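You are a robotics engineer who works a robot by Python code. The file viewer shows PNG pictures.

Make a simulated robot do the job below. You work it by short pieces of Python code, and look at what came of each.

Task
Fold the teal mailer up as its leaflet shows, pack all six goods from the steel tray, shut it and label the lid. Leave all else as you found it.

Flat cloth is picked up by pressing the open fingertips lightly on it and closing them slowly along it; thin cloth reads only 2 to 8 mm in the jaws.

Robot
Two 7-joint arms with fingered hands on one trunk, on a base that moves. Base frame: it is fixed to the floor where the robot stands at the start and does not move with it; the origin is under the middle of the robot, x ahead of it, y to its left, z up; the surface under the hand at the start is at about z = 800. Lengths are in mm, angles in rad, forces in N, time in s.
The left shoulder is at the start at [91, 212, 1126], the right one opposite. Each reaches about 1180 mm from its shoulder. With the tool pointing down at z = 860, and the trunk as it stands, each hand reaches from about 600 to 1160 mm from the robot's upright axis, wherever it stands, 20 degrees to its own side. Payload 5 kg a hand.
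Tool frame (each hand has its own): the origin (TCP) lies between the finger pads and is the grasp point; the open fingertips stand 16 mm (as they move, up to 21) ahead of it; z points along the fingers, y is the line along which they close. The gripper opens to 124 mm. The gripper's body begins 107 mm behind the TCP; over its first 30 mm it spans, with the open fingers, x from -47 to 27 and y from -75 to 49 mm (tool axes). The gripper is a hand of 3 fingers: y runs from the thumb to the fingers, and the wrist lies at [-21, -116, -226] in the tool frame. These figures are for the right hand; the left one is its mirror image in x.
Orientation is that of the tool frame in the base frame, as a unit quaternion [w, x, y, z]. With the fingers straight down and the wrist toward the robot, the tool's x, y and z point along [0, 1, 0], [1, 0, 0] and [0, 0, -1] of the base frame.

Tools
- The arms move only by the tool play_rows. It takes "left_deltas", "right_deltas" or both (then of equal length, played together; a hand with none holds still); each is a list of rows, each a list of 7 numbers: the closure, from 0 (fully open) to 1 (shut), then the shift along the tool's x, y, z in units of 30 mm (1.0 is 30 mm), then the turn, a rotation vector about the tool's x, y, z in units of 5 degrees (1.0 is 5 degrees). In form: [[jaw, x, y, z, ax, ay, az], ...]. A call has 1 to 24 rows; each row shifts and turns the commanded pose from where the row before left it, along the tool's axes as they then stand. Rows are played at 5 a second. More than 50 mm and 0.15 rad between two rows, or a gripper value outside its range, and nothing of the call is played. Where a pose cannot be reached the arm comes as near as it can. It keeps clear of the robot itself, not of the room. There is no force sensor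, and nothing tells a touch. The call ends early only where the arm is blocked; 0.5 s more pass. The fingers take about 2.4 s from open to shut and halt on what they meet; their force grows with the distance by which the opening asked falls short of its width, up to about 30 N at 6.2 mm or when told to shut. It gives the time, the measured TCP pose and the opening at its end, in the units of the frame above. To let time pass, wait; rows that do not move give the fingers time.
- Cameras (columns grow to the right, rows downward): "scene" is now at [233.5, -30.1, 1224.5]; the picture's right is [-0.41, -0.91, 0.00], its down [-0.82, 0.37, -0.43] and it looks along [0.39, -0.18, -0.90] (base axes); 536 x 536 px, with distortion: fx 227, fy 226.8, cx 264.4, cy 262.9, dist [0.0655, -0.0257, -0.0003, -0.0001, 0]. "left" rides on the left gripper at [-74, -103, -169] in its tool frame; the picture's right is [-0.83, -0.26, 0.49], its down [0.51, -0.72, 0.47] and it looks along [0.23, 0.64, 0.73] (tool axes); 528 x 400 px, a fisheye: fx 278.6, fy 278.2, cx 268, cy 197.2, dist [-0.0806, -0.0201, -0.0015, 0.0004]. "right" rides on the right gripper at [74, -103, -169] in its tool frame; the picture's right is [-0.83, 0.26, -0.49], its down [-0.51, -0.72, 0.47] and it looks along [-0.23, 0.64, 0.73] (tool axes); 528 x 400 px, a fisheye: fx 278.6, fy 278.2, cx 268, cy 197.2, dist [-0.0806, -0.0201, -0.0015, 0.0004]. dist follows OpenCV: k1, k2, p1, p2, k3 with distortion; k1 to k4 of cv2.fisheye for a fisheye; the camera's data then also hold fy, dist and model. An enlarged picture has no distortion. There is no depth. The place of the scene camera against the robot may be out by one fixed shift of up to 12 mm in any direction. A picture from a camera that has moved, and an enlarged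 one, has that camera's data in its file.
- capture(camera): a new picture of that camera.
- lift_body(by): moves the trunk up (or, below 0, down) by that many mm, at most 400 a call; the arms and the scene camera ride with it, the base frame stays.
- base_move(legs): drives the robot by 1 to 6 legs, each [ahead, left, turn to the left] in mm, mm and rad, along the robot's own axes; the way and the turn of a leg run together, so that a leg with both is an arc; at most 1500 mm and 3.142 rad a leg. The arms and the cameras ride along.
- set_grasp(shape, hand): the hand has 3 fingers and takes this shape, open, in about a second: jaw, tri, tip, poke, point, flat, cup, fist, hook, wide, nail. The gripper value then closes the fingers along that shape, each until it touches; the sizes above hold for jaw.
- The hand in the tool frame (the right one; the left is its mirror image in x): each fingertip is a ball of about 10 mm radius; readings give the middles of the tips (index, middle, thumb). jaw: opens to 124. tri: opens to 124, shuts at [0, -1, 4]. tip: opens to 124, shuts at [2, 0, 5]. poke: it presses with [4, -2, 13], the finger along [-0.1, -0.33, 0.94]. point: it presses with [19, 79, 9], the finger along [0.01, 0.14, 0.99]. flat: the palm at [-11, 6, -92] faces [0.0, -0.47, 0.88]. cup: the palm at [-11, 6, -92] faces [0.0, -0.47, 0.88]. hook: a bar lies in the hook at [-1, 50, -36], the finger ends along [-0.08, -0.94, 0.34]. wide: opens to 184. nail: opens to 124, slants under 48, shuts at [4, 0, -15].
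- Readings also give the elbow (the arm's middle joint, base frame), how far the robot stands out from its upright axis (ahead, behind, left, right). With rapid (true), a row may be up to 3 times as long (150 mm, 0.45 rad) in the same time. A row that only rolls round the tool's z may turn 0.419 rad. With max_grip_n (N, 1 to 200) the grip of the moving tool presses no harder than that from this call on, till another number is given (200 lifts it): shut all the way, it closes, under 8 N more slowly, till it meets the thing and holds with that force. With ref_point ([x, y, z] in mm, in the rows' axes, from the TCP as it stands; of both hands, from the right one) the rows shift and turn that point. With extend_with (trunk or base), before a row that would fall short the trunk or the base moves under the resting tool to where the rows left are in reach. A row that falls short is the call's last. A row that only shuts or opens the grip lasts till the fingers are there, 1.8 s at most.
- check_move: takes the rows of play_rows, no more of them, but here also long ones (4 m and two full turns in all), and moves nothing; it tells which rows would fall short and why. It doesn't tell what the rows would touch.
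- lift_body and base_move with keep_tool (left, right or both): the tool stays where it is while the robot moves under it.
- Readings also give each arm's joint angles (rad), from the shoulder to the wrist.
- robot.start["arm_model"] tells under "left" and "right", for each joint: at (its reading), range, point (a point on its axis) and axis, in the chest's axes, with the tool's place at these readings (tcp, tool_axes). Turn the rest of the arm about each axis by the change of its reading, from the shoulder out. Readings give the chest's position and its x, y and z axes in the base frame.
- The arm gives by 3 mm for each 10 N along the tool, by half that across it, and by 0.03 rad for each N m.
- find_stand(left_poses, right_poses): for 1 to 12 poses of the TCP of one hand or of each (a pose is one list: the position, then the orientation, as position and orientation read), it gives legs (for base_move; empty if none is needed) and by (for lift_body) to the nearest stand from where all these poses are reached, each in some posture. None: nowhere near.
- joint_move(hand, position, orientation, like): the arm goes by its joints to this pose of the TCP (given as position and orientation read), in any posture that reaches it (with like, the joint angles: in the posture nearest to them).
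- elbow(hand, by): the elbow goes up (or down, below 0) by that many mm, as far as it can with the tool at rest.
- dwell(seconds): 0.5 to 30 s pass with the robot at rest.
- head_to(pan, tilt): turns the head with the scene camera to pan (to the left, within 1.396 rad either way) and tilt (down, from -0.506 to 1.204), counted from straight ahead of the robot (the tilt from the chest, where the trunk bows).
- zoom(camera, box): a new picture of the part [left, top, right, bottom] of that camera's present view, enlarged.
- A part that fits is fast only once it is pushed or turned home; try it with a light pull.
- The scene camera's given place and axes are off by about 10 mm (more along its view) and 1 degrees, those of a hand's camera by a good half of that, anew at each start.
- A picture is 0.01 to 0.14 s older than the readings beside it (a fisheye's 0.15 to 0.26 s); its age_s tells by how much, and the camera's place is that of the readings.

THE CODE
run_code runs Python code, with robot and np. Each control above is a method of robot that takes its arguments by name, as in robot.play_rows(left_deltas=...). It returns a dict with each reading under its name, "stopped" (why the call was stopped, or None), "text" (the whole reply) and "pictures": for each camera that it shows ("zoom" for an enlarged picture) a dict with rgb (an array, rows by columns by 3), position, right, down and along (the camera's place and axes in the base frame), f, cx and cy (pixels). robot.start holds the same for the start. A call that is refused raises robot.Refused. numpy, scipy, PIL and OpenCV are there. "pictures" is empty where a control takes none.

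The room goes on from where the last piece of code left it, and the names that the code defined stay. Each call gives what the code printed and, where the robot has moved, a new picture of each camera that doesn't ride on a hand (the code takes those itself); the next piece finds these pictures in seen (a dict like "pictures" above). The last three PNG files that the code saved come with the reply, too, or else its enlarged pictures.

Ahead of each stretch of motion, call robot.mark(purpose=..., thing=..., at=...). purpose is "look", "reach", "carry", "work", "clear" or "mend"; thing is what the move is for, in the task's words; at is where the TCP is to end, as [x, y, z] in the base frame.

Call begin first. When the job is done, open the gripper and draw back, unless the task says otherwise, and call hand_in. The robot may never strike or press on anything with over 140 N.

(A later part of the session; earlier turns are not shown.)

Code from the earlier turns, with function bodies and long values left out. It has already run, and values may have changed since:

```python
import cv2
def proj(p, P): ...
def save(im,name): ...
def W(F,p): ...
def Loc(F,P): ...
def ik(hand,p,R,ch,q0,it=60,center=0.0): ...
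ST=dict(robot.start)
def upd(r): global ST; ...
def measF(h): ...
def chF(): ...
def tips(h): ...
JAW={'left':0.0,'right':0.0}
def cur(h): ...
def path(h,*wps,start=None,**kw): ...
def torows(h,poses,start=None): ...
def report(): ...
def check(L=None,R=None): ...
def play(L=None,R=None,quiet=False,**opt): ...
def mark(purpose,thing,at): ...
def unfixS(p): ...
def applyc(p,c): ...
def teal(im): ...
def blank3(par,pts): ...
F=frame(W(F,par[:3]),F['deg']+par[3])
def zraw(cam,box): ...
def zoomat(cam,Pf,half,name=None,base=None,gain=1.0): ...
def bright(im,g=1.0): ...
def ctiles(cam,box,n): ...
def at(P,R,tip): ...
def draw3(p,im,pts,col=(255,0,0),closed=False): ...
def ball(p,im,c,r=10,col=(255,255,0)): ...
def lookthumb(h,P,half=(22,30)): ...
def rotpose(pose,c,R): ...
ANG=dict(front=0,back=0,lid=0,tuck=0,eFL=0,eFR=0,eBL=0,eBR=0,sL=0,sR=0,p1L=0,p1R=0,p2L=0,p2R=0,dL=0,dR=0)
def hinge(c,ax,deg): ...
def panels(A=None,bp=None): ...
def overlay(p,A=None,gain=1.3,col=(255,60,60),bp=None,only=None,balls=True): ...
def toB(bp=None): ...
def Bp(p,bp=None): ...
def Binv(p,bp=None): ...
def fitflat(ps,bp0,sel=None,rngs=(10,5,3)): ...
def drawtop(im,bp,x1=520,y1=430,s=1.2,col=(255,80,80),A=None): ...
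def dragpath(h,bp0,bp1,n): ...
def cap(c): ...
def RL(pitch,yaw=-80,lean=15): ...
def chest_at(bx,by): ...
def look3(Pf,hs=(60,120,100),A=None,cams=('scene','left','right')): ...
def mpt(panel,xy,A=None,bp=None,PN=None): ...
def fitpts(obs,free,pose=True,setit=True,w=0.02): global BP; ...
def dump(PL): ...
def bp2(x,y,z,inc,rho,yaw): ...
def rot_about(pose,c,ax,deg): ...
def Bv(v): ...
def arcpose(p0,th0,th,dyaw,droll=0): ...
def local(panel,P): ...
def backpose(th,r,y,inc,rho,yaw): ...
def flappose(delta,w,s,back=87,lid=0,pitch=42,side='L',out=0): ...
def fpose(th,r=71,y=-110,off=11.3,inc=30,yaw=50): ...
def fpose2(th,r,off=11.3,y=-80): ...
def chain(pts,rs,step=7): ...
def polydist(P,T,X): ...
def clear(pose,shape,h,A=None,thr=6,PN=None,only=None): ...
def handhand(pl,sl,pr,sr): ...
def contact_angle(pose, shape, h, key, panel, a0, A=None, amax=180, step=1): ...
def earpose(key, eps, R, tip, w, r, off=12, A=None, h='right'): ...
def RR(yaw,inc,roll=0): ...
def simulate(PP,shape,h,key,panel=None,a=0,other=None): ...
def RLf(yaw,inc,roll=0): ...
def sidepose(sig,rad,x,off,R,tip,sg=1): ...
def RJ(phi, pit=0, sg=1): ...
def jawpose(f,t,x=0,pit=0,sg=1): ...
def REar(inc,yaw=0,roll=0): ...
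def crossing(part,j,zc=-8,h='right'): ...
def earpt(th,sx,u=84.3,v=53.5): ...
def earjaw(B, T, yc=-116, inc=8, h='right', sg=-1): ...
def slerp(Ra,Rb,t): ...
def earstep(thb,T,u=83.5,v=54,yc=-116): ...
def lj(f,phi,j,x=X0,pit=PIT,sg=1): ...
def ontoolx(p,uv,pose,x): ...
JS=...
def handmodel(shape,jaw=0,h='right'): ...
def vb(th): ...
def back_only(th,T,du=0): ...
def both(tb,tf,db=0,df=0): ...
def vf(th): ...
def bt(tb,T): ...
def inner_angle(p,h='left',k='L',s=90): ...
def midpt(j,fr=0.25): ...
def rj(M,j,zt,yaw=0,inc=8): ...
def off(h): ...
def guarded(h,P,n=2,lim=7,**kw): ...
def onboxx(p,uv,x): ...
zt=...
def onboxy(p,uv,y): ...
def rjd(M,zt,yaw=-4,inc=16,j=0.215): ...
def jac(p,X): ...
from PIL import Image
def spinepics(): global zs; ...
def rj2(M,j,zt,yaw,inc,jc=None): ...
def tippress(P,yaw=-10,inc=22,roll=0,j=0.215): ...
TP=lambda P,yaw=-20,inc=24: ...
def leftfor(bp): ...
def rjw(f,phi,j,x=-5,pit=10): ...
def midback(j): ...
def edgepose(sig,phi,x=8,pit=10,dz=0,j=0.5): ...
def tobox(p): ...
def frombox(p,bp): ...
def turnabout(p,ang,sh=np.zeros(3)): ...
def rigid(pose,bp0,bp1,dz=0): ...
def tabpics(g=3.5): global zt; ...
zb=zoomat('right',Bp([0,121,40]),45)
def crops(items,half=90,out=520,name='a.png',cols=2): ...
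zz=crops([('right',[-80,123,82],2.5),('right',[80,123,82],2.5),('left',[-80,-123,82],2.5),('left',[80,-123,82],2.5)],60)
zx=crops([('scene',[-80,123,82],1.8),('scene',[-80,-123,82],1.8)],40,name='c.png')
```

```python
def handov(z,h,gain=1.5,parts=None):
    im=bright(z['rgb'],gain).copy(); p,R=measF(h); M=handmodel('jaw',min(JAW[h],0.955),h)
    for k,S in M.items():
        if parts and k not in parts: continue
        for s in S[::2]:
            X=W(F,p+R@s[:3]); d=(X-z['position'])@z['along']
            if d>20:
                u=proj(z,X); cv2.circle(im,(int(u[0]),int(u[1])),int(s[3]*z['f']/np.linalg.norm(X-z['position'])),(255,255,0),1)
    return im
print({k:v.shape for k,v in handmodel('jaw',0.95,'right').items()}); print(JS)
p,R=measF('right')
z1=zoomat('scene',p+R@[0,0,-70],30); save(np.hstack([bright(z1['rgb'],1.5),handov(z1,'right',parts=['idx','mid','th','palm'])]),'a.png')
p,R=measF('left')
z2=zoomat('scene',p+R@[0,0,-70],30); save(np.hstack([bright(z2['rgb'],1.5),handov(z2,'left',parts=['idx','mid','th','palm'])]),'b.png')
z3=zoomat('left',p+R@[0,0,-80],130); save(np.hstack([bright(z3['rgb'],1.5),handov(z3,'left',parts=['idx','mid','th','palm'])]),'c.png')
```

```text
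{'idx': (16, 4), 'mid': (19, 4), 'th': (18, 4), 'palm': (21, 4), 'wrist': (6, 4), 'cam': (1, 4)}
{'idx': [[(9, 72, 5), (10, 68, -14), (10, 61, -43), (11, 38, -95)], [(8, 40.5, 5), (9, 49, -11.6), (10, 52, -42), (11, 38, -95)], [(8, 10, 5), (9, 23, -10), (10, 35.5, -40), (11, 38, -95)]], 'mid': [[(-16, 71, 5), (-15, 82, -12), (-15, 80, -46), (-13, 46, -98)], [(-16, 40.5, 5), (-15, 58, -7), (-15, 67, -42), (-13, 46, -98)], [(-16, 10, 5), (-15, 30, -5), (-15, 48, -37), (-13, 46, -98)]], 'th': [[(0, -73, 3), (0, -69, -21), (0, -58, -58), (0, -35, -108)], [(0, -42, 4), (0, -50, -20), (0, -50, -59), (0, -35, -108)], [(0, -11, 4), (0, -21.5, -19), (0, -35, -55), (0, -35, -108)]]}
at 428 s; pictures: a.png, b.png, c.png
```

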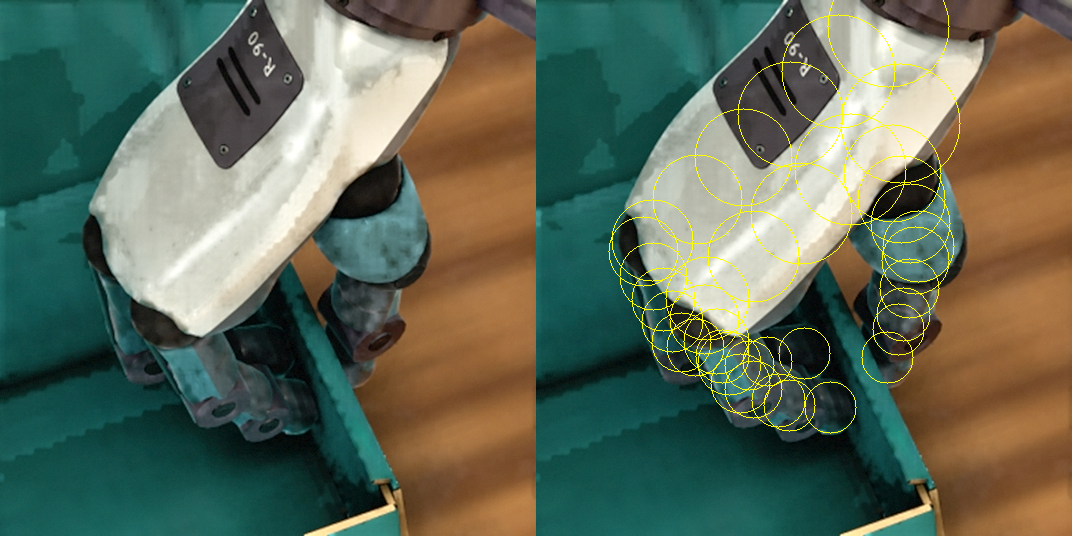

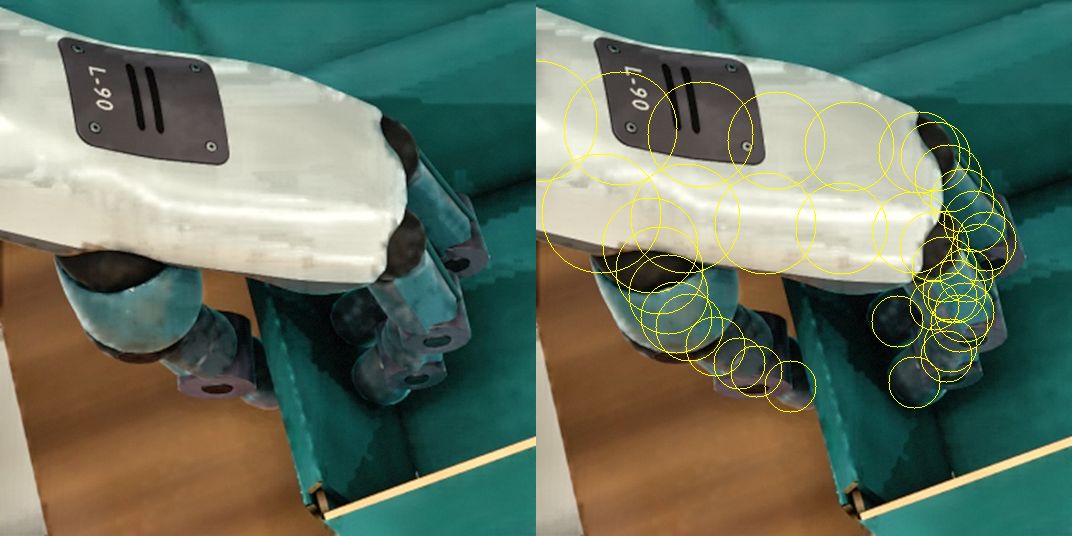

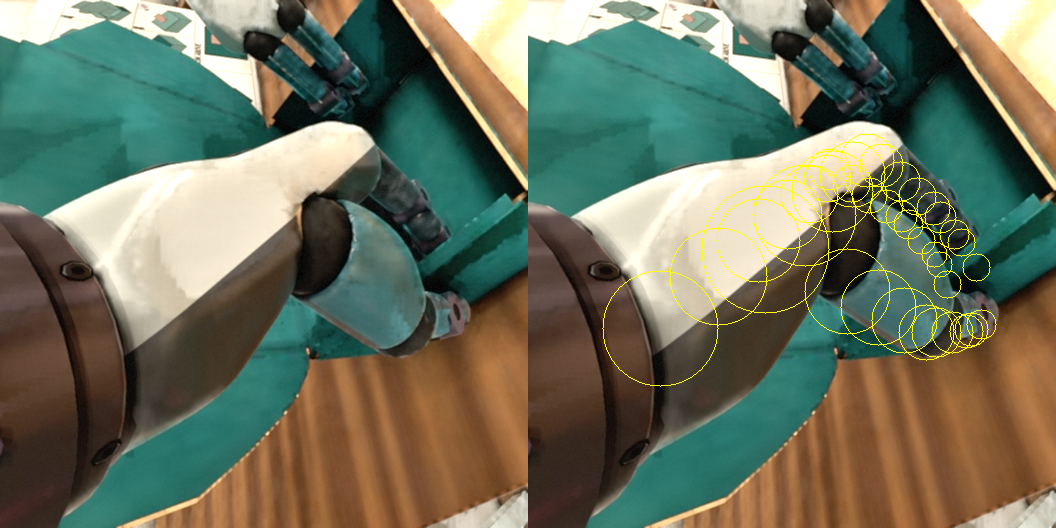

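```python
ANG.update(p1L=66,p2L=108,p1R=69,p2R=111,sL=90,sR=90)
def crotch(sg,z,j,x=28,pit=42,phi=-5,y=124.2):
    R=RJ(phi,pit,sg); return (Bp([x,sg*y,z])-R[:,2]*5,R,j)
def palmgap(p,h):
    sg=1 if h=='left' else -1
    # palm pad samples in tool frame (right hand), index side x=+22
    n=np.array([0,-0.47,0.88]); u=np.array([0,0.88,0.47]); out=[]
    for x in (-25,0,15,22):
        for s in np.arange(-20,30,1.):
            q=np.array([x,6,-92])+u*s; q=q*[-sg,1,1]
            X=Binv(p[0]+p[1]@q)
            if abs(abs(X[1])-121.5)<0.7: out.append((X[2]-84.5,X[0],x,round(q[1],1)))
    return np.round(min(out),1)
for z in (45,38,32,26,20):
    p=crotch(1,z,0.95); M=handmodel('jaw',p[2],'left')
    print(z,palmgap(p,'left'),[Binv(p[0]+p[1]@M[k][0,:3]).round().tolist() for k in ('idx','mid','th')],clear(p,'jaw','left',thr=5))
hv=crotch(1,40,0.87)
PA=path('left',hv,wmax=0.1); check(PA)
for p in PA:
    M=handmodel('jaw',p[2],'left'); print(palmgap(p,'left'),[Binv(p[0]+p[1]@M[k][0,:3]).round().tolist() for k in ('idx','mid','th')],clear(p,'jaw','left',thr=5))
q=np.array(ST['left_joint angles']); ch=chF()
for p in PA+[crotch(1,20,1)]: q,e,m,J=ik('left',p[0],p[1],ch,q)
print(q.round(2),e,m,J[3].round())
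```

```text
45 [ 20.9 -56.1  22.   -1.9] [[22.0, 112.0, 39.0], [40.0, 110.0, 55.0], [27.0, 138.0, 47.0]] {'idx-eBL': 3.3, 'idx-inL': -8.7, 'mid-eBL': 4.7, 'mid-inL': -5.5, 'th-eBL': 0.2, 'th-sL': -1.8}
38 [ 13.9 -56.1  22.   -1.9] [[22.0, 112.0, 32.0], [40.0, 110.0, 48.0], [27.0, 138.0, 40.0]] {'idx-eBL': 3.3, 'idx-inL': -9.4, 'mid-eBL': 4.7, 'mid-inL': -6.3, 'th-eBL': 0.2, 'th-sL': -1.8}
32 [  7.9 -56.1  22.   -1.9] [[22.0, 112.0, 26.0], [40.0, 110.0, 42.0], [27.0, 138.0, 34.0]] {'idx-eBL': 3.3, 'idx-inL': -10.0, 'mid-eBL': 4.7, 'mid-inL': -6.9, 'th-eBL': 0.2, 'th-sL': -1.8}
26 [  1.9 -56.1  22.   -1.9] [[22.0, 112.0, 20.0], [40.0, 110.0, 36.0], [27.0, 138.0, 28.0]] {'idx-eBL': 3.3, 'idx-inL': -10.0, 'mid-eBL': 4.7, 'mid-inL': -7.5, 'th-eBL': 0.2, 'th-sL': -1.8, 'palm-p1L': 4.3, 'palm-inL': 4.6}
20 [ -4.1 -56.1  22.   -1.9] [[22.0, 112.0, 14.0], [40.0, 110.0, 30.0], [27.0, 138.0, 22.0]] {'idx-base': 3.6, 'idx-eBL': 3.3, 'idx-inL': -10.0, 'mid-eBL': 4.7, 'mid-inL': -8.2, 'th-eBL': 0.2, 'th-sL': -1.8, 'palm-p1L': -0.9, 'palm-inL': -0.9}
every row is in reach
left fingertips at the last pose, as now bent (base frame): [[561.0, 93.0, 835.0], [579.0, 88.0, 851.0], [576.0, 124.0, 845.0]]
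[ 53.4 -49.   22.  -11.6] [[-7.0, 108.0, 35.0], [16.0, 107.0, 42.0], [1.0, 145.0, 45.0]] {'idx-inL': -5.5, 'mid-inL': -3.2, 'th-sL': 4.8}
[ 47.2 -51.9  22.   -9.8] [[-2.0, 108.0, 35.0], [21.0, 106.0, 43.0], [6.0, 145.0, 44.0]] {'idx-inL': -5.3, 'mid-inL': -2.7, 'th-sL': 4.5}
[ 39.7 -54.   22.   -7.2] [[4.0, 108.0, 34.0], [26.0, 106.0, 45.0], [11.0, 144.0, 44.0]] {'idx-inL': -5.1, 'mid-inL': -2.3, 'th-sL': 4.2}
[ 32.3 -55.4  22.   -5.4] [[10.0, 107.0, 34.0], [31.0, 106.0, 46.0], [17.0, 144.0, 43.0]] {'idx-inL': -4.9, 'mid-inL': -1.9, 'th-sL': 3.8}
[ 24.3 -56.2  22.   -3.7] [[16.0, 107.0, 33.0], [35.0, 106.0, 48.0], [22.0, 143.0, 43.0]] {'idx-inL': -4.7, 'mid-inL': -1.6, 'th-sL': 3.5}
[ 15.9 -56.1  22.   -1.9] [[22.0, 107.0, 33.0], [40.0, 105.0, 49.0], [27.0, 143.0, 42.0]] {'idx-inL': -4.4, 'mid-inL': -1.3, 'th-sL': 3.1}
[ 0.66  0.76 -0.75  1.97  0.78 -0.79 -1.03] 9.849964838121809e-06 0.5402495968474141 [-501.  569.  198.]
at 428 s; pictures: scene
```

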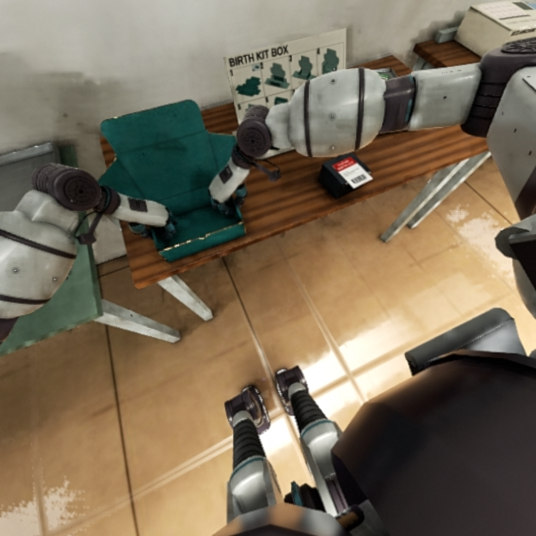

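```python
BP=np.array([-70,38.,0])
CRp=lambda sg,z,j: crotch(sg,z,j,x=32,pit=46,phi=-5,y=125)
print(palmgap(CRp(1,30,1),'left'))
hv=CRp(1,38,0.88)
PA=path('left',hv,(None,None,0.94,1),(None,None,1.0,2),wmax=0.11)
mark('work','teal mailer: press the left inner wall out and its top down',hv[0])
play(L=PA,max_grip_n=6)
print([Binv(t).round(1) for t in tips('left')])
tabpics()
zb=zoomat('right',Bp([-10,121,60]),55); save(bright(zb['rgb'],2.2),'b.png')
zc=zoomat('scene',Bp([-40,121,60]),25); save(bright(zc['rgb'],1.8),'c.png')
```

```text
[ -0.4 -55.8  22.   -1. ]
TEXT: ["left joints allow a turn about the tool's z of: [3.84, -1.222]"]
t 430.5
left at [-42.98 162.8   41.65] off [-1.38  0.1   0.19] rot off [ 0.11 -0.07  0.04] w 11.6 q [ 0.65  0.77 -0.75  2.    0.72 -0.76 -1.02] elb [-504.  569.  198.]
   tips [[-45.4, 150.1, 31.2], [-28.8, 148.4, 48.7], [-40.9, 178.6, 41.3]]
right at [-70.96 -86.85  49.95] off [-0.03 -1.78  3.12] rot off [ 0.43  0.17 -0.36] w 8.4 q [ 1.53  0.88 -1.66  1.84  1.47 -0.8  -0.72] elb [-340. -518.  416.]
   tips [[-78.8, -75.9, 42.4], [-55.0, -75.7, 48.0], [-69.9, -98.8, 49.0]]
[array([ 24.6, 112.1,  31.2]), array([ 41.2, 110.4,  48.7]), array([ 29.1, 140.6,  41.3])]
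at 431 s; pictures: scene, a.png, b.png, c.png
```

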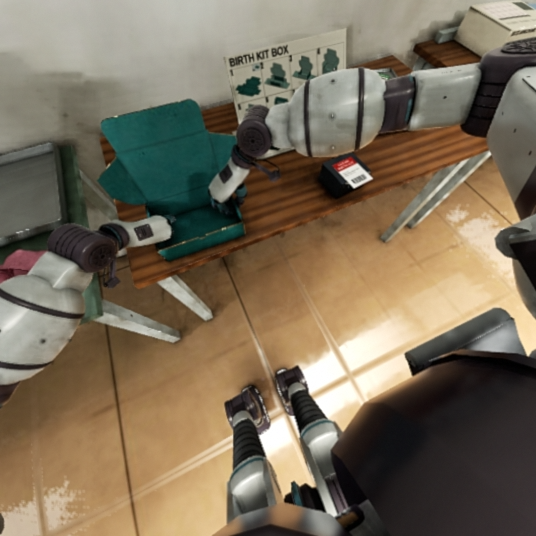

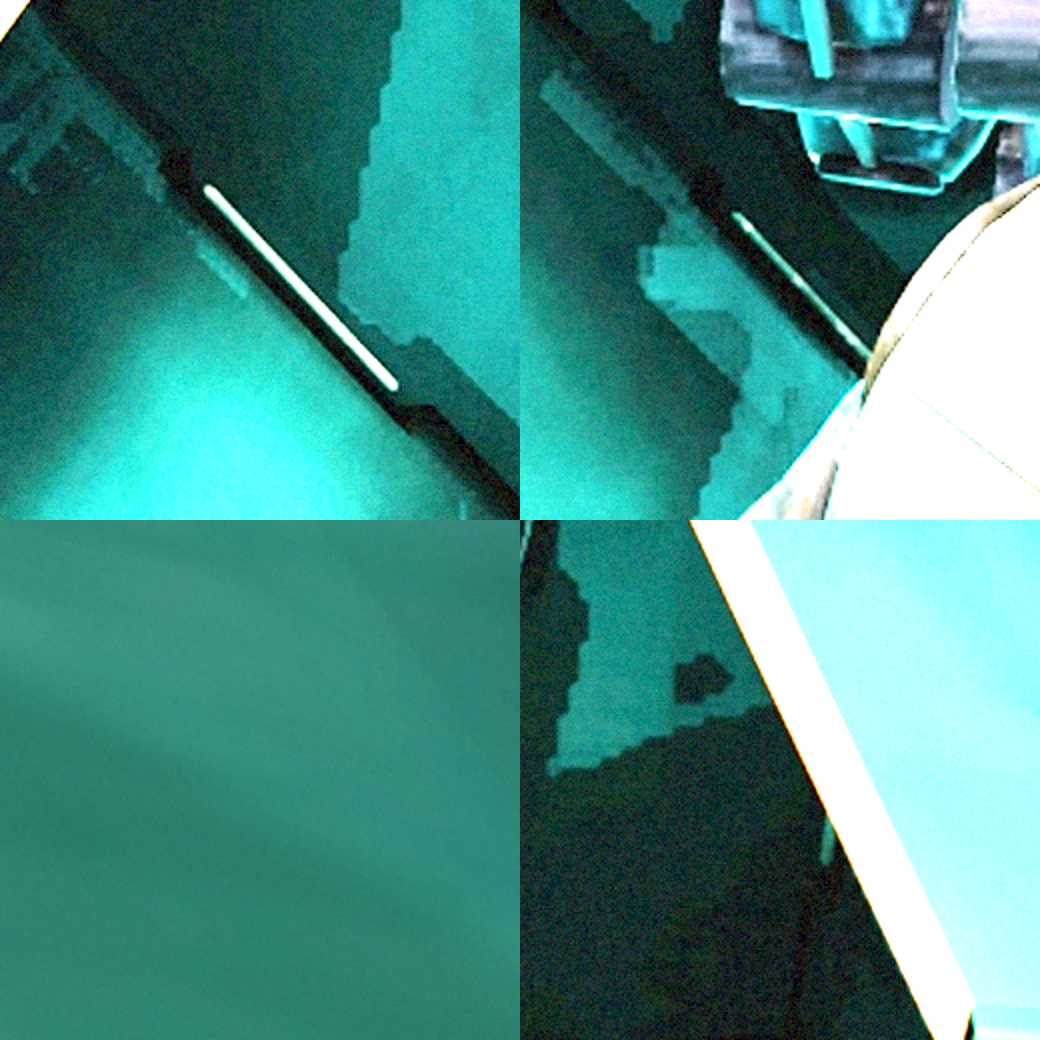

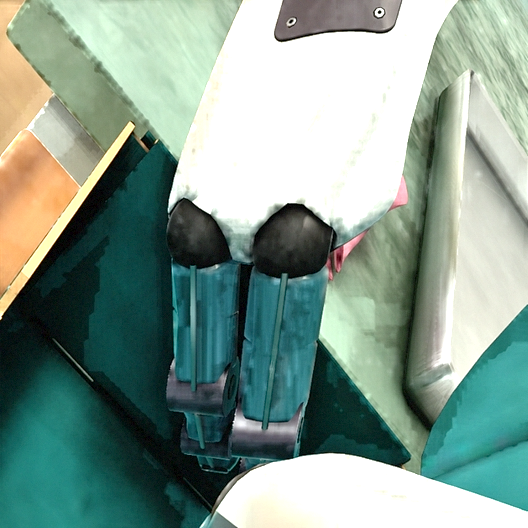

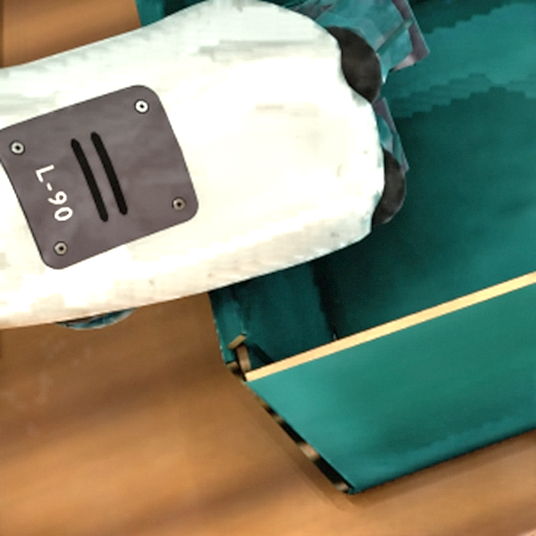

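```python
PD=[CRp(1,z,1.0) for z in (34,31,28,26)]
guarded('left',PD,2,lim=6,max_grip_n=6)
report()
def tabL(g=None):
    z=zoomat('right',Bp([-43,121,3]),16); u=np.clip(proj(z,W(F,Bp([-43,121,3]))).astype(int),130,398)
    c=z['rgb'][u[1]-130:u[1]+130,u[0]-130:u[0]+130]; a=np.array(Image.fromarray(bright(c,min(8,110/max(8,np.median(c[...,1]))))).resize((520,520),Image.BICUBIC))
    z=zoomat('scene',Bp([-80,123,82]),16); u=np.clip(proj(z,W(F,Bp([-80,123,82]))).astype(int),60,476)
    b=np.array(Image.fromarray(bright(z['rgb'][u[1]-60:u[1]+60,u[0]-60:u[0]+60],2)).resize((520,520),Image.BICUBIC))
    save(np.hstack([a,b]),'a.png')
tabL()
z=cap('left'); save(bright(z['rgb'],1.5),'b.png')
```

```text
TEXT: ["left joints allow a turn about the tool's z of: [3.84, -1.222]"]
2 off [-0.2  0.4  1.3] w 9.9 [[26.0, 114.0, 26.0], [43.0, 111.0, 44.0], [31.0, 139.0, 35.0]]
TEXT: ["left joints allow a turn about the tool's z of: [3.84, -1.222]"]
4 off [ 1.  -1.4  1. ] w 9.8 [[27.0, 112.0, 21.0], [44.0, 109.0, 38.0], [32.0, 138.0, 30.0]]
left at [-40.56 161.32  30.45] off [ 1.03 -1.38  0.99] rot off [ 0.13 -0.22  0.03] w 9.8 q [ 0.65  0.77 -0.75  1.99  0.71 -0.74 -1.03] elb [-509.  571.  195.]
   tips [[-42.8, 149.8, 20.8], [-26.1, 147.5, 38.2], [-37.5, 176.0, 30.3]]
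right at [-70.99 -86.75  49.95] off [-0.05 -1.68  3.12] rot off [ 0.43  0.17 -0.36] w 8.4 q [ 1.53  0.87 -1.66  1.84  1.47 -0.8  -0.72] elb [-340. -512.  413.]
   tips [[-78.8, -75.8, 42.4], [-55.0, -75.6, 48.0], [-69.9, -98.7, 49.0]]
at 432 s; pictures: scene, a.png, b.png
```

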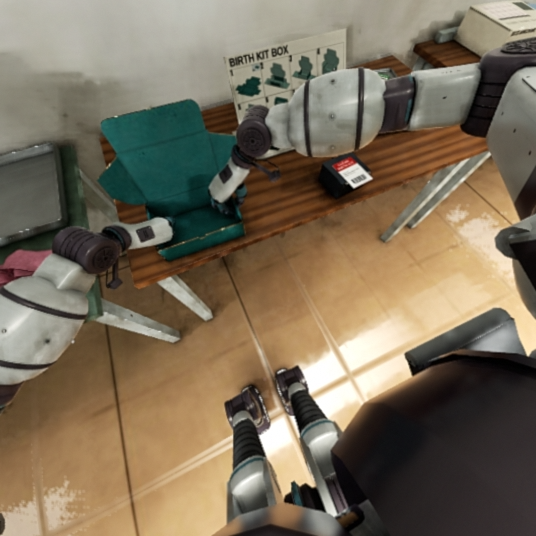

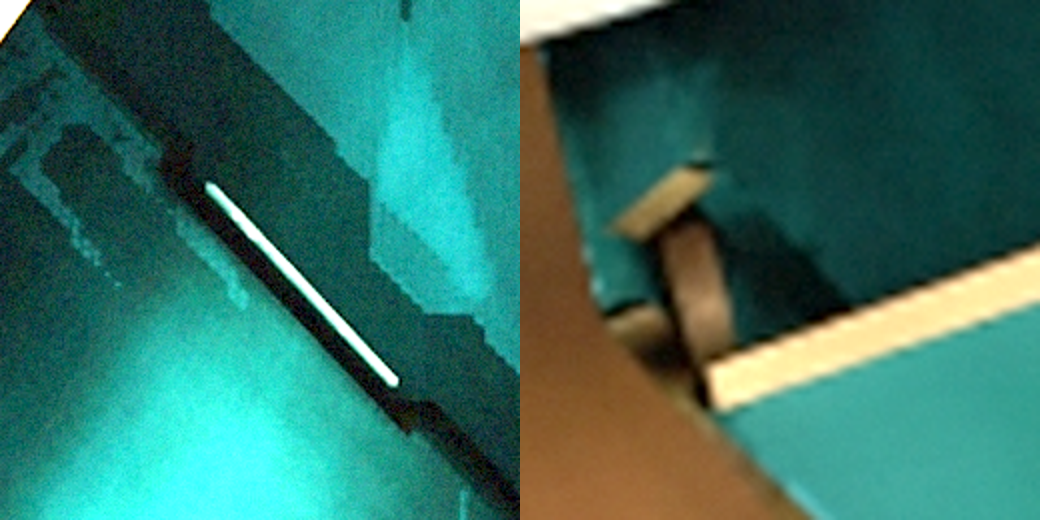

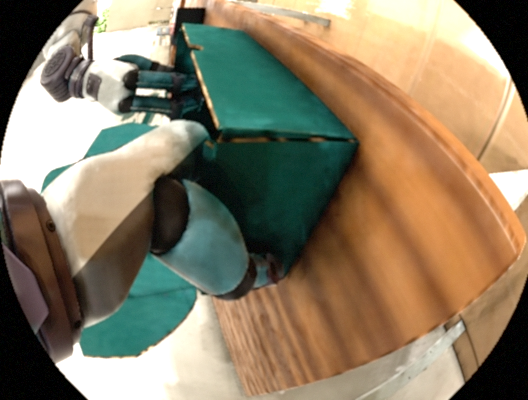

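```python
z=zoomat('left',Bp([-55,124,84]),45); save(bright(z['rgb'],2.5),'a.png'); save(overlay(z,gain=2.5,only=['sL','p1L','front'],balls=False),'b.png')
print(Binv(Loc(F,z['position'])))
```

```text
[-149.15  222.91  105.04]
at 432 s; pictures: a.png, b.png
```

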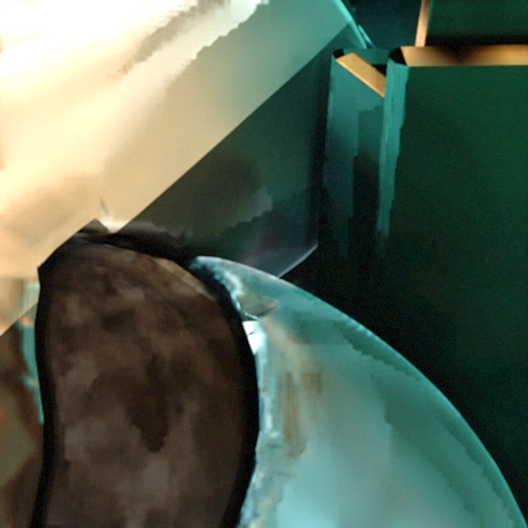

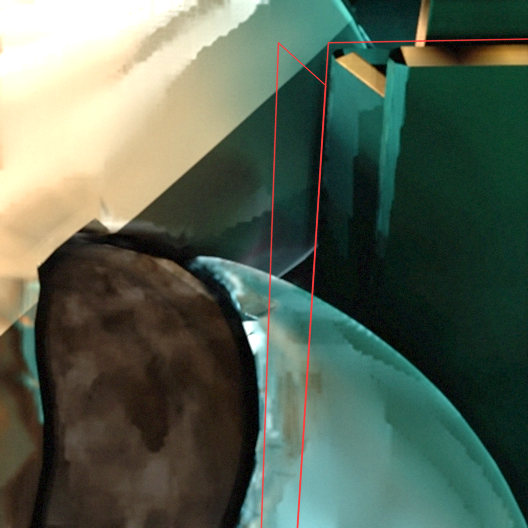

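```python
PD=[CRp(1,z,1.0) for z in (23,20)]
guarded('left',PD,1,lim=5,max_grip_n=6)
report(); tabL()
z=zoomat('left',Bp([-55,124,84]),45); save(bright(z['rgb'],2.5),'b.png')
```

```text
TEXT: ["left joints allow a turn about the tool's z of: [3.84, -1.222]"]
1 off [ 0.7 -0.6  3.2] w 9.8 [[27.0, 113.0, 20.0], [44.0, 110.0, 37.0], [32.0, 139.0, 30.0]]
TEXT: ["left joints allow a turn about the tool's z of: [3.84, -1.222]"]
2 off [ 1.8 -0.5  2.4] w 9.7 [[28.0, 113.0, 16.0], [45.0, 110.0, 34.0], [33.0, 139.0, 26.0]]
left at [-39.77 162.18  25.85] off [ 1.82 -0.52  2.39] rot off [ 0.13 -0.22  0.03] w 9.7 q [ 0.64  0.76 -0.76  1.98  0.71 -0.73 -1.03] elb [-506.  568.  193.]
   tips [[-42.1, 150.7, 16.2], [-25.3, 148.3, 33.6], [-36.7, 176.8, 25.7]]
right at [-71.5  -86.8   49.95] off [-0.56 -1.73  3.12] rot off [ 0.41  0.3  -0.24] w 7.8 q [ 1.53  0.87 -1.66  1.84  1.47 -0.8  -0.73] elb [-344. -511.  418.]
   tips [[-77.7, -75.0, 43.0], [-54.8, -75.1, 47.7], [-70.4, -98.7, 49.0]]
at 433 s; pictures: scene, a.png, b.png
```

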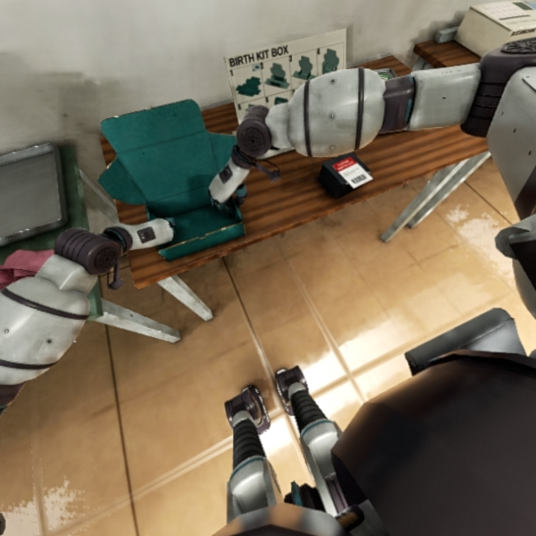

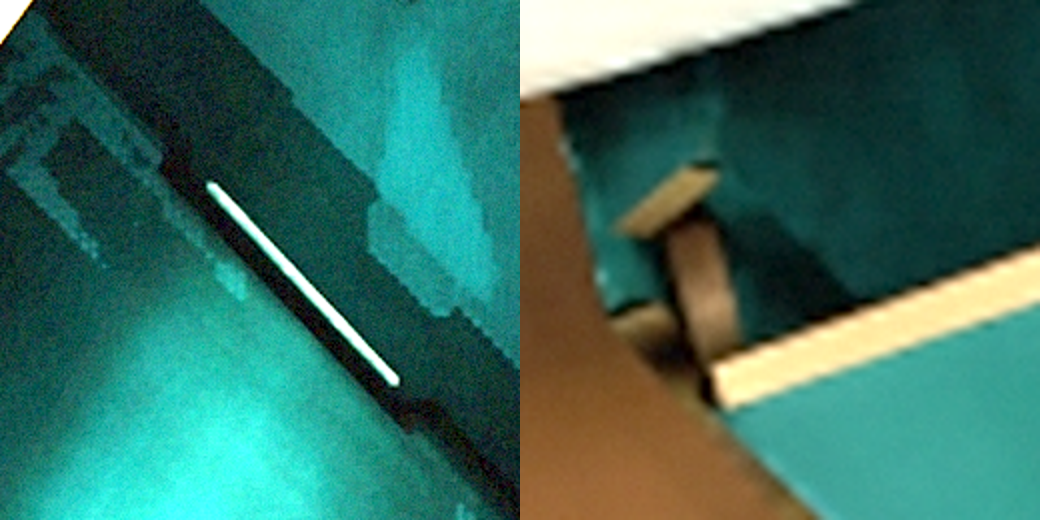

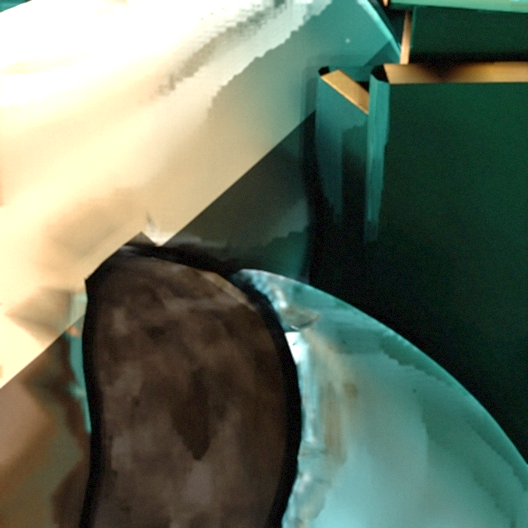

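```python
CRq=lambda sg,pit,j=1.0,z=20: crotch(sg,z,j,x=33,pit=pit,phi=-5,y=125)
PD=[CRq(1,p) for p in (48,50)]
guarded('left',PD,1,lim=5,max_grip_n=6)
report(); tabL()
z=zoomat('left',Bp([-55,124,84]),45); save(bright(z['rgb'],2.5),'b.png')
```

```text
TEXT: ["left joints allow a turn about the tool's z of: [3.84, -1.222]"]
1 off [ 0.2 -0.1  2.1] w 9.0 [[28.0, 113.0, 16.0], [44.0, 111.0, 34.0], [31.0, 139.0, 25.0]]
TEXT: ["left joints allow a turn about the tool's z of: [3.84, -1.222]"]
2 off [ 0.5 -0.4  2.7] w 9.3 [[28.0, 113.0, 16.0], [43.0, 112.0, 35.0], [32.0, 139.0, 25.0]]
left at [-40.34 162.32  25.95] off [ 0.49 -0.39  2.75] rot off [0.21 0.62 0.21] w 9.3 q [ 0.61  0.76 -0.75  1.98  0.66 -0.69 -1.04] elb [-515.  571.  191.]
   tips [[-42.1, 150.9, 16.1], [-27.4, 149.5, 34.5], [-38.4, 177.1, 25.0]]
right at [-71.47 -86.89  49.95] off [-0.53 -1.82  3.12] rot off [ 0.4   0.31 -0.13] w 7.8 q [ 1.53  0.87 -1.66  1.84  1.47 -0.8  -0.73] elb [-344. -511.  418.]
   tips [[-77.6, -75.1, 43.0], [-54.8, -75.2, 47.7], [-70.3, -98.8, 49.0]]
at 434 s; pictures: scene, a.png, b.png
```

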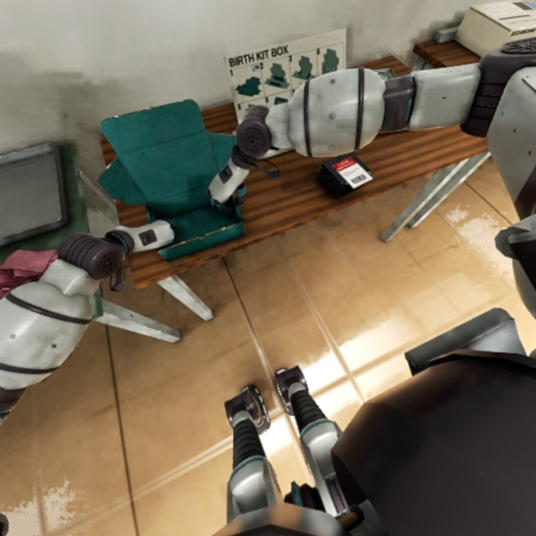

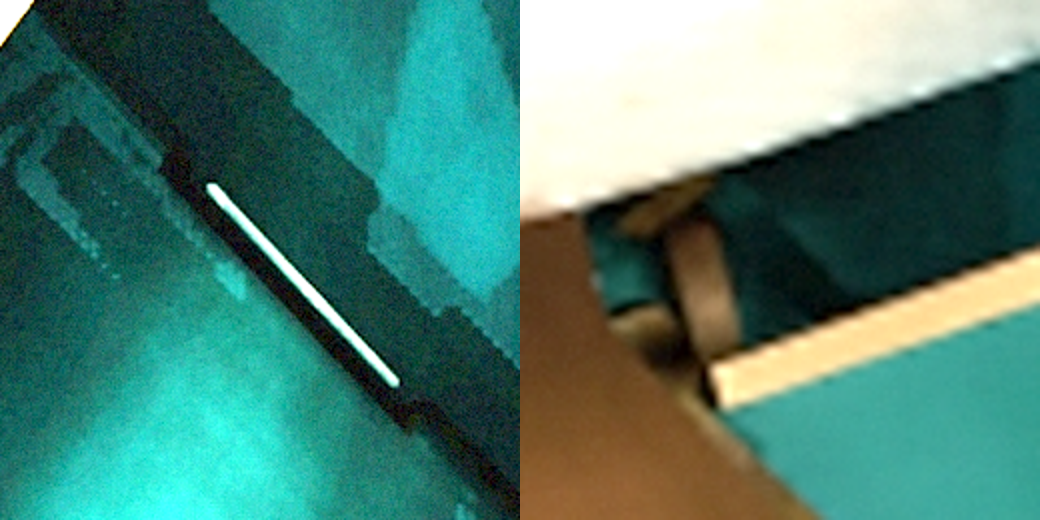

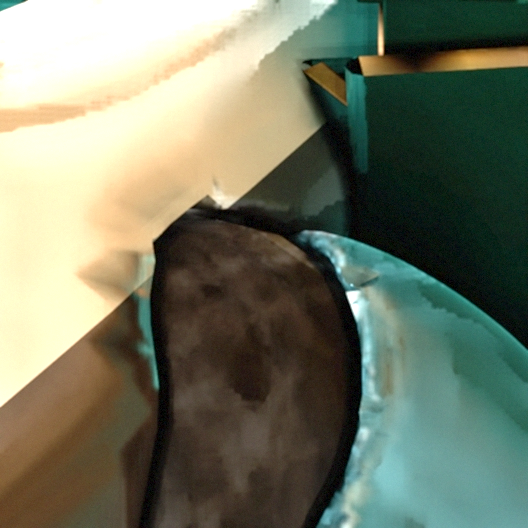

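```python
PD=[CRq(1,p) for p in (52,54)]
guarded('left',PD,1,lim=6,max_grip_n=6)
report(); tabL()
z=zoomat('left',Bp([-55,124,84]),45); save(bright(z['rgb'],2.5),'b.png')
```

```text
TEXT: ["left joints allow a turn about the tool's z of: [3.84, -1.222]"]
1 off [ 1.4 -1.2  2.9] w 8.3 [[30.0, 112.0, 15.0], [43.0, 111.0, 35.0], [31.0, 139.0, 25.0]]
TEXT: ["left joints allow a turn about the tool's z of: [3.84, -1.222]"]
2 off [ 1.2 -1.6  3.4] w 8.3 [[30.0, 112.0, 16.0], [43.0, 110.0, 35.0], [31.0, 138.0, 26.0]]
left at [-39.88 161.11  26.35] off [ 1.17 -1.64  3.42] rot off [0.27 2.68 0.9 ] w 8.3 q [ 0.59  0.76 -0.74  1.99  0.61 -0.67 -1.03] elb [-523.  569.  189.]
   tips [[-40.5, 149.8, 15.7], [-27.1, 148.4, 35.3], [-38.9, 176.5, 25.5]]
right at [-71.5  -86.8   49.85] off [-0.56 -1.73  3.02] rot off [ 0.4   0.31 -0.13] w 7.8 q [ 1.53  0.87 -1.66  1.84  1.47 -0.8  -0.73] elb [-344. -511.  418.]
   tips [[-77.7, -75.0, 42.9], [-54.8, -75.1, 47.6], [-70.4, -98.7, 48.9]]
at 436 s; pictures: scene, a.png, b.png
```

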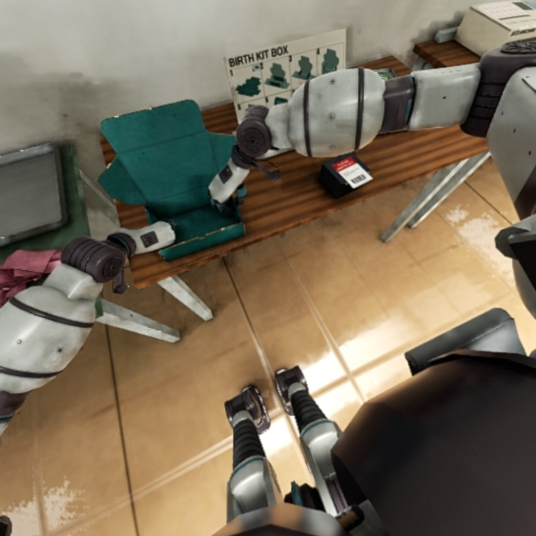

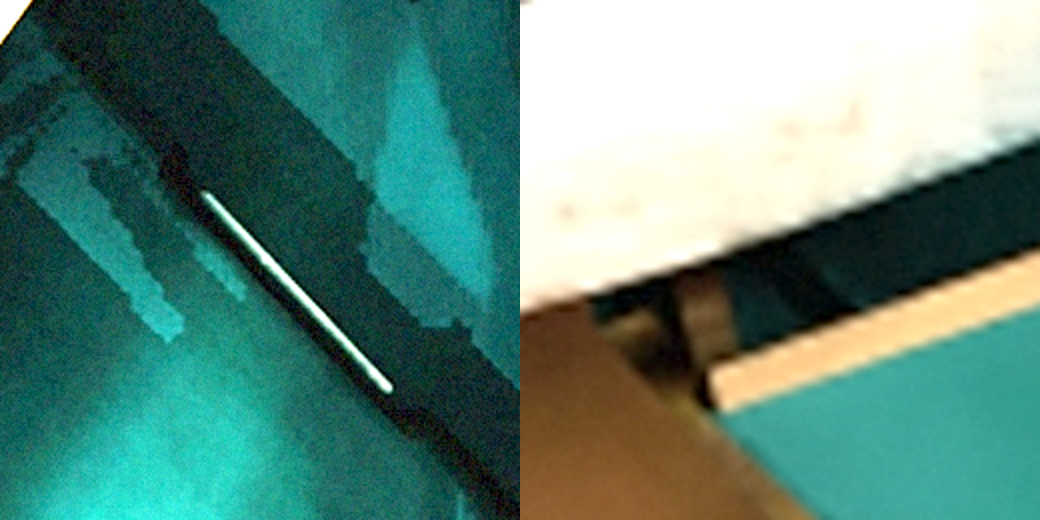

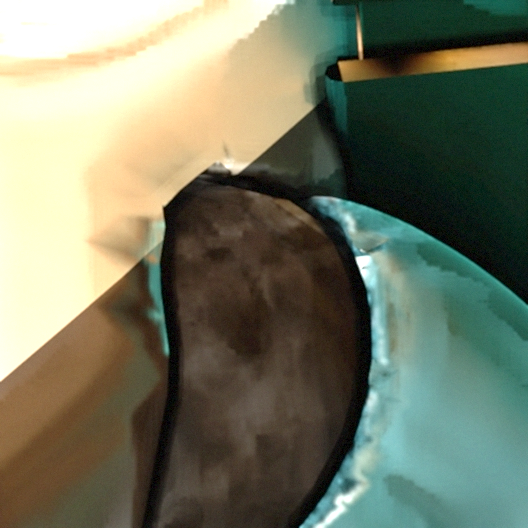

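```python
PD=[CRq(1,55.5,z=18),CRq(1,57,z=16)]
guarded('left',PD,2,lim=9,max_grip_n=6)
report(); tabL()
z=zoomat('right',Bp([0,121,30]),45); save(bright(z['rgb'],3),'b.png')
```

```text
TEXT: ["left joints allow a turn about the tool's z of: [3.665, -1.222]"]
2 off [ 0.6 -0.5  8.4] w 7.2 [[29.0, 114.0, 16.0], [42.0, 112.0, 36.0], [32.0, 140.0, 26.0]]
left at [-40.63 162.24  27.15] off [ 0.57 -0.52  8.44] rot off [0.48 4.7  1.45] w 7.2 q [ 0.58  0.75 -0.73  2.    0.58 -0.66 -1.03] elb [-526.  565.  186.]
   tips [[-41.4, 151.9, 16.2], [-28.0, 149.5, 36.3], [-38.4, 177.7, 25.7]]
right at [-73.27 -85.02  48.35] off [-2.33  0.04  1.52] rot off [ 0.41  0.3  -0.24] w 7.8 q [ 1.53  0.87 -1.66  1.84  1.47 -0.8  -0.73] elb [-342. -508.  417.]
   tips [[-79.4, -73.2, 41.4], [-56.6, -73.4, 46.1], [-72.2, -97.0, 47.4]]
at 437 s; pictures: scene, a.png, b.png
```

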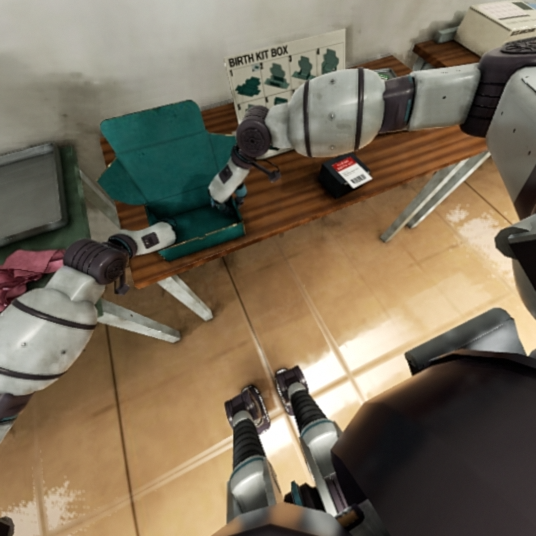

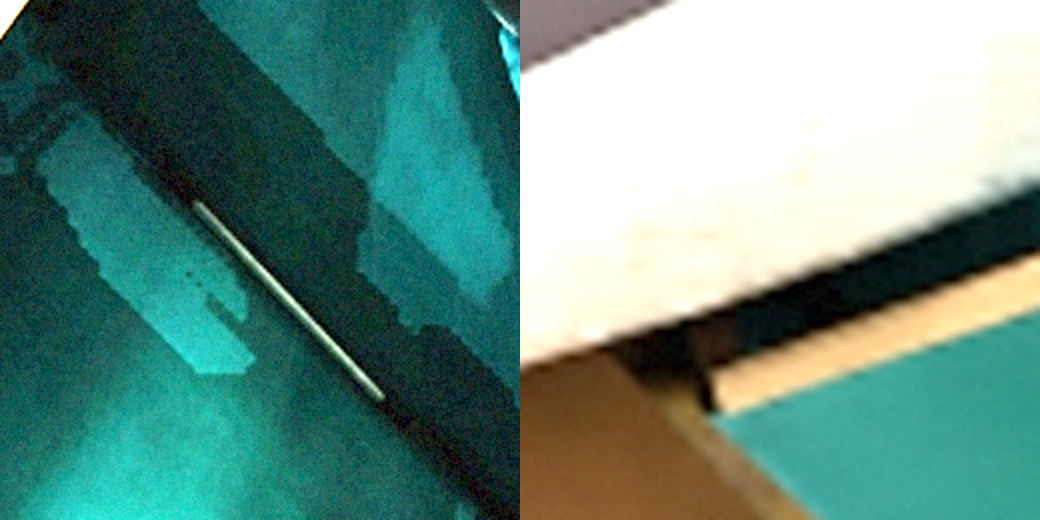

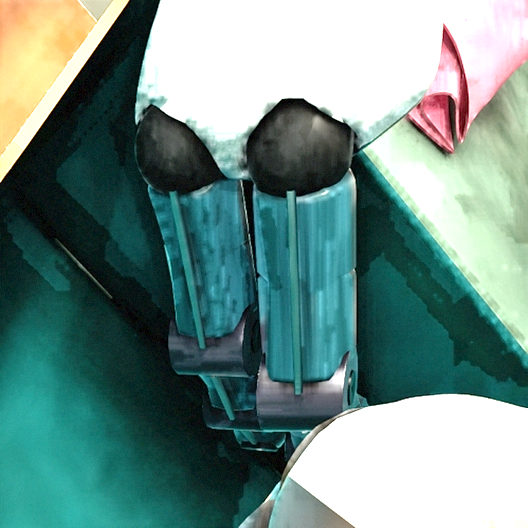

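```python
upd(robot.dwell(seconds=1.0))
PD=path('left',CRq(1,53,0.93,z=21)+(1,),CRq(1,48,0.86,z=25)+(1,),CRq(1,46,0.84,z=28)+(1,))
mark('work','teal mailer: check that the left tabs hold',PD[-1][0])
play(L=PD,max_grip_n=6)
print([Binv(t).round(1) for t in tips('left')])
tabL()
z=zoomat('right',Bp([0,121,30]),45); save(bright(z['rgb'],3),'b.png')
```

```text
TEXT: ["left joints allow a turn about the tool's z of: [3.84, -1.222]"]
t 439.3
left at [-41.46 161.89  30.55] off [-0.87 -0.81 -0.91] rot off [ 0.15 -0.23  0.28] w 20.9 q [ 0.65  0.77 -0.76  1.99  0.7  -0.74 -1.02] elb [-506.  573.  198.]
   tips [[-43.0, 140.4, 19.5], [-26.0, 142.4, 37.1], [-39.6, 182.9, 30.0]]
right at [-70.99 -85.71  48.45] off [-0.05 -0.64  1.62] rot off [ 0.43  0.18 -0.34] w 8.3 q [ 1.53  0.87 -1.66  1.84  1.46 -0.8  -0.72] elb [-342. -512.  413.]
   tips [[-77.1, -73.9, 41.5], [-54.3, -74.1, 46.2], [-69.9, -97.6, 47.5]]
[array([ 27. , 102.4,  19.5]), array([ 44. , 104.4,  37.1]), array([ 30.4, 144.9,  30. ])]
at 440 s; pictures: scene, a.png, b.png
```

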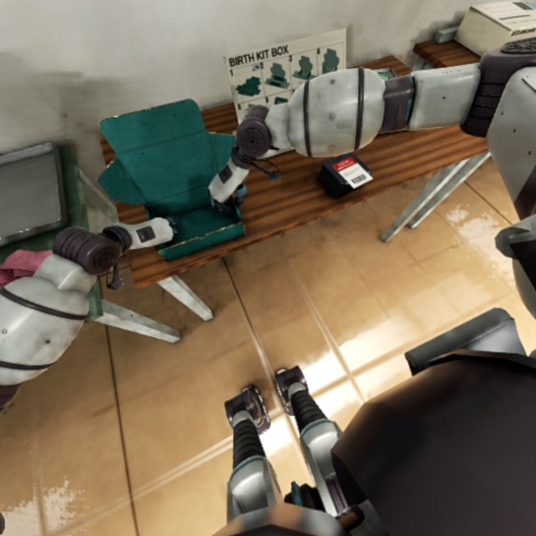

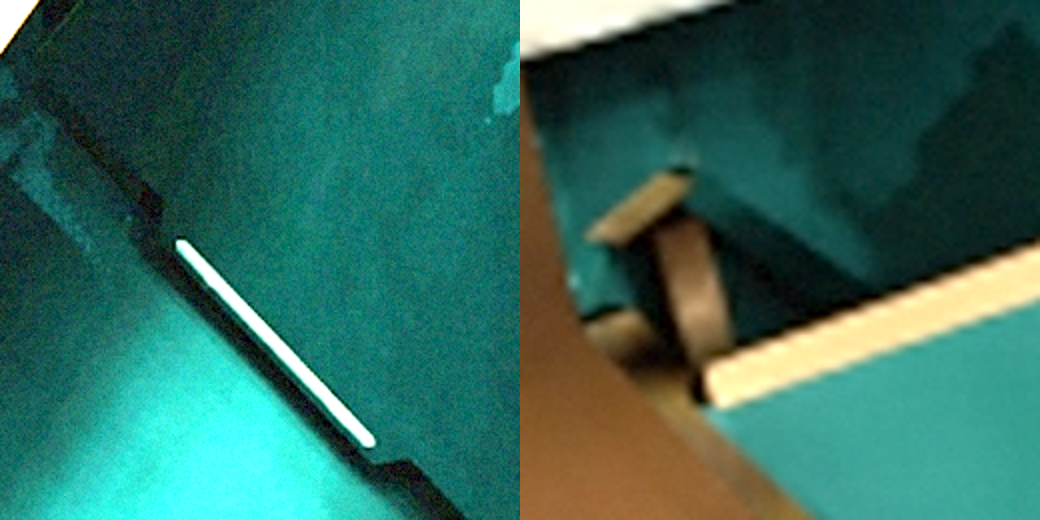

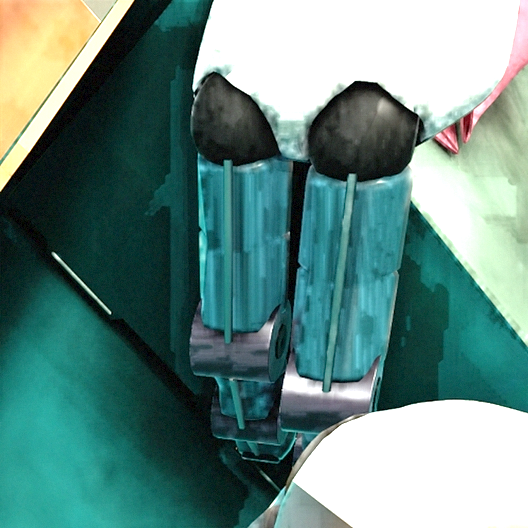

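```python
def tabprof(cam,sg,x0=-52,x1=-33,n=3,show=True):
    # profile across the tab, in mm across the line of sight, relative to the slot's near edge (box frame)
    acc=0
    for i in range(n):
        z=zoomat(cam,Bp([(x0+x1)/2,sg*121,3]),16)
        c=Binv(Loc(F,z['position'])); d=np.array([sg*119.5-c[1],-c[2]]); d/=np.linalg.norm(d); nn=np.array([-d[1],d[0]]); nn*=np.sign(nn[1])
        s=np.arange(-5,7,0.1); xs=np.linspace(x0,x1,60)
        S,X=np.meshgrid(s,xs); P=np.stack([X,sg*119.5+S*nn[0],S*nn[1]],-1)
        uv=proj(z,W(F,Bp(P.reshape(-1,3)))).reshape(60,-1,2).astype(np.float32)
        acc=acc+cv2.remap(z['rgb'].astype(np.float32),uv[...,0],uv[...,1],cv2.INTER_LINEAR)
    im=acc/n; pr=im.mean(0); k=pr[:,0].argmax(); r=pr[:,0]-np.median(pr[:,0]); w=r>r[k]/2
    g=pr[:,1]-pr[:,0]; lo=s[w].min(); m=s<lo; gb=np.median(g[m][-30:-15]) if m.sum()>30 else g[0]
    e=s[m][np.where(g[m]>0.5*gb)[0].max()]
    print('white %.2f..%.2f, near edge %.2f, gap %.2f top %.2f'%(lo,s[w].max(),e,lo-e,s[w].max()-e))
    return np.array(Image.fromarray(bright(im.transpose(1,0,2)[::-1],min(10,110/max(5,np.median(im[...,1]))))).resize((240,480),Image.BICUBIC))
mark('mend','teal mailer: press the left inner wall out and its top down again',CRq(1,57,z=16)[0])
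PD=path('left',CRq(1,46,0.92,z=24)+(1,),CRq(1,47,1.0,z=21)+(2,),CRq(1,47,1.0,z=21)+(2,))
play(L=PD,max_grip_n=9,quiet=True); print(ST['left_width'],[Binv(t).round(1) for t in tips('left')])
ims=[tabprof('right',1)]
for pit,z in ((53,19),(57,16)):
    PD=path('left',CRq(1,pit,z=z)+(2,)); play(L=PD,quiet=True); report(); ims.append(tabprof('right',1))
save(np.hstack(ims),'b.png'); tabL()
```

```text
TEXT: ["left joints allow a turn about the tool's z of: [3.84, -1.222]"]
15.9 [array([ 25. , 112.9,  14.5]), array([ 43.4, 109. ,  33.3]), array([ 31.1, 138.6,  24.8])]
white 3.70..4.20, near edge 3.60, gap 0.10 top 0.60
TEXT: ["left joints allow a turn about the tool's z of: [3.84, -1.222]"]
left at [-40.65 161.61  25.15] off [ 0.34 -1.13  3.15] rot off [0.22 2.46 0.74] w 13.8 q [ 0.6   0.76 -0.75  1.99  0.62 -0.68 -1.03] elb [-522.  571.  194.]
   tips [[-43.2, 149.9, 14.7], [-27.7, 148.0, 34.9], [-39.9, 175.1, 24.3]]
right at [-71.56 -85.88  48.35] off [-0.62 -0.81  1.52] rot off [ 0.41  0.29 -0.37] w 8.4 q [ 1.53  0.87 -1.66  1.84  1.46 -0.8  -0.72] elb [-342. -512.  413.]
   tips [[-77.7, -74.0, 41.4], [-54.8, -74.3, 46.1], [-70.5, -97.8, 47.4]]
white 3.40..3.80, near edge 3.30, gap 0.10 top 0.50
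TEXT: ["left joints allow a turn about the tool's z of: [3.665, -1.222]"]
left at [-41.28 160.9   25.15] off [-0.08 -1.86  6.44] rot off [0.36 5.21 1.32] w 11.7 q [ 0.59  0.76 -0.74  1.99  0.59 -0.67 -1.02] elb [-526.  568.  185.]
   tips [[-43.1, 150.8, 15.2], [-28.9, 147.9, 33.9], [-39.3, 176.6, 24.2]]
right at [-71.88 -85.86  48.55] off [-0.94 -0.8   1.72] rot off [ 0.32  0.16 -0.37] w 8.5 q [ 1.53  0.87 -1.66  1.84  1.46 -0.8  -0.72] elb [-342. -512.  413.]
   tips [[-78.0, -74.0, 41.6], [-55.1, -74.3, 46.3], [-70.8, -97.8, 47.6]]
white 2.60..2.90, near edge 2.50, gap 0.10 top 0.40
at 443 s; pictures: scene, b.png, a.png
```

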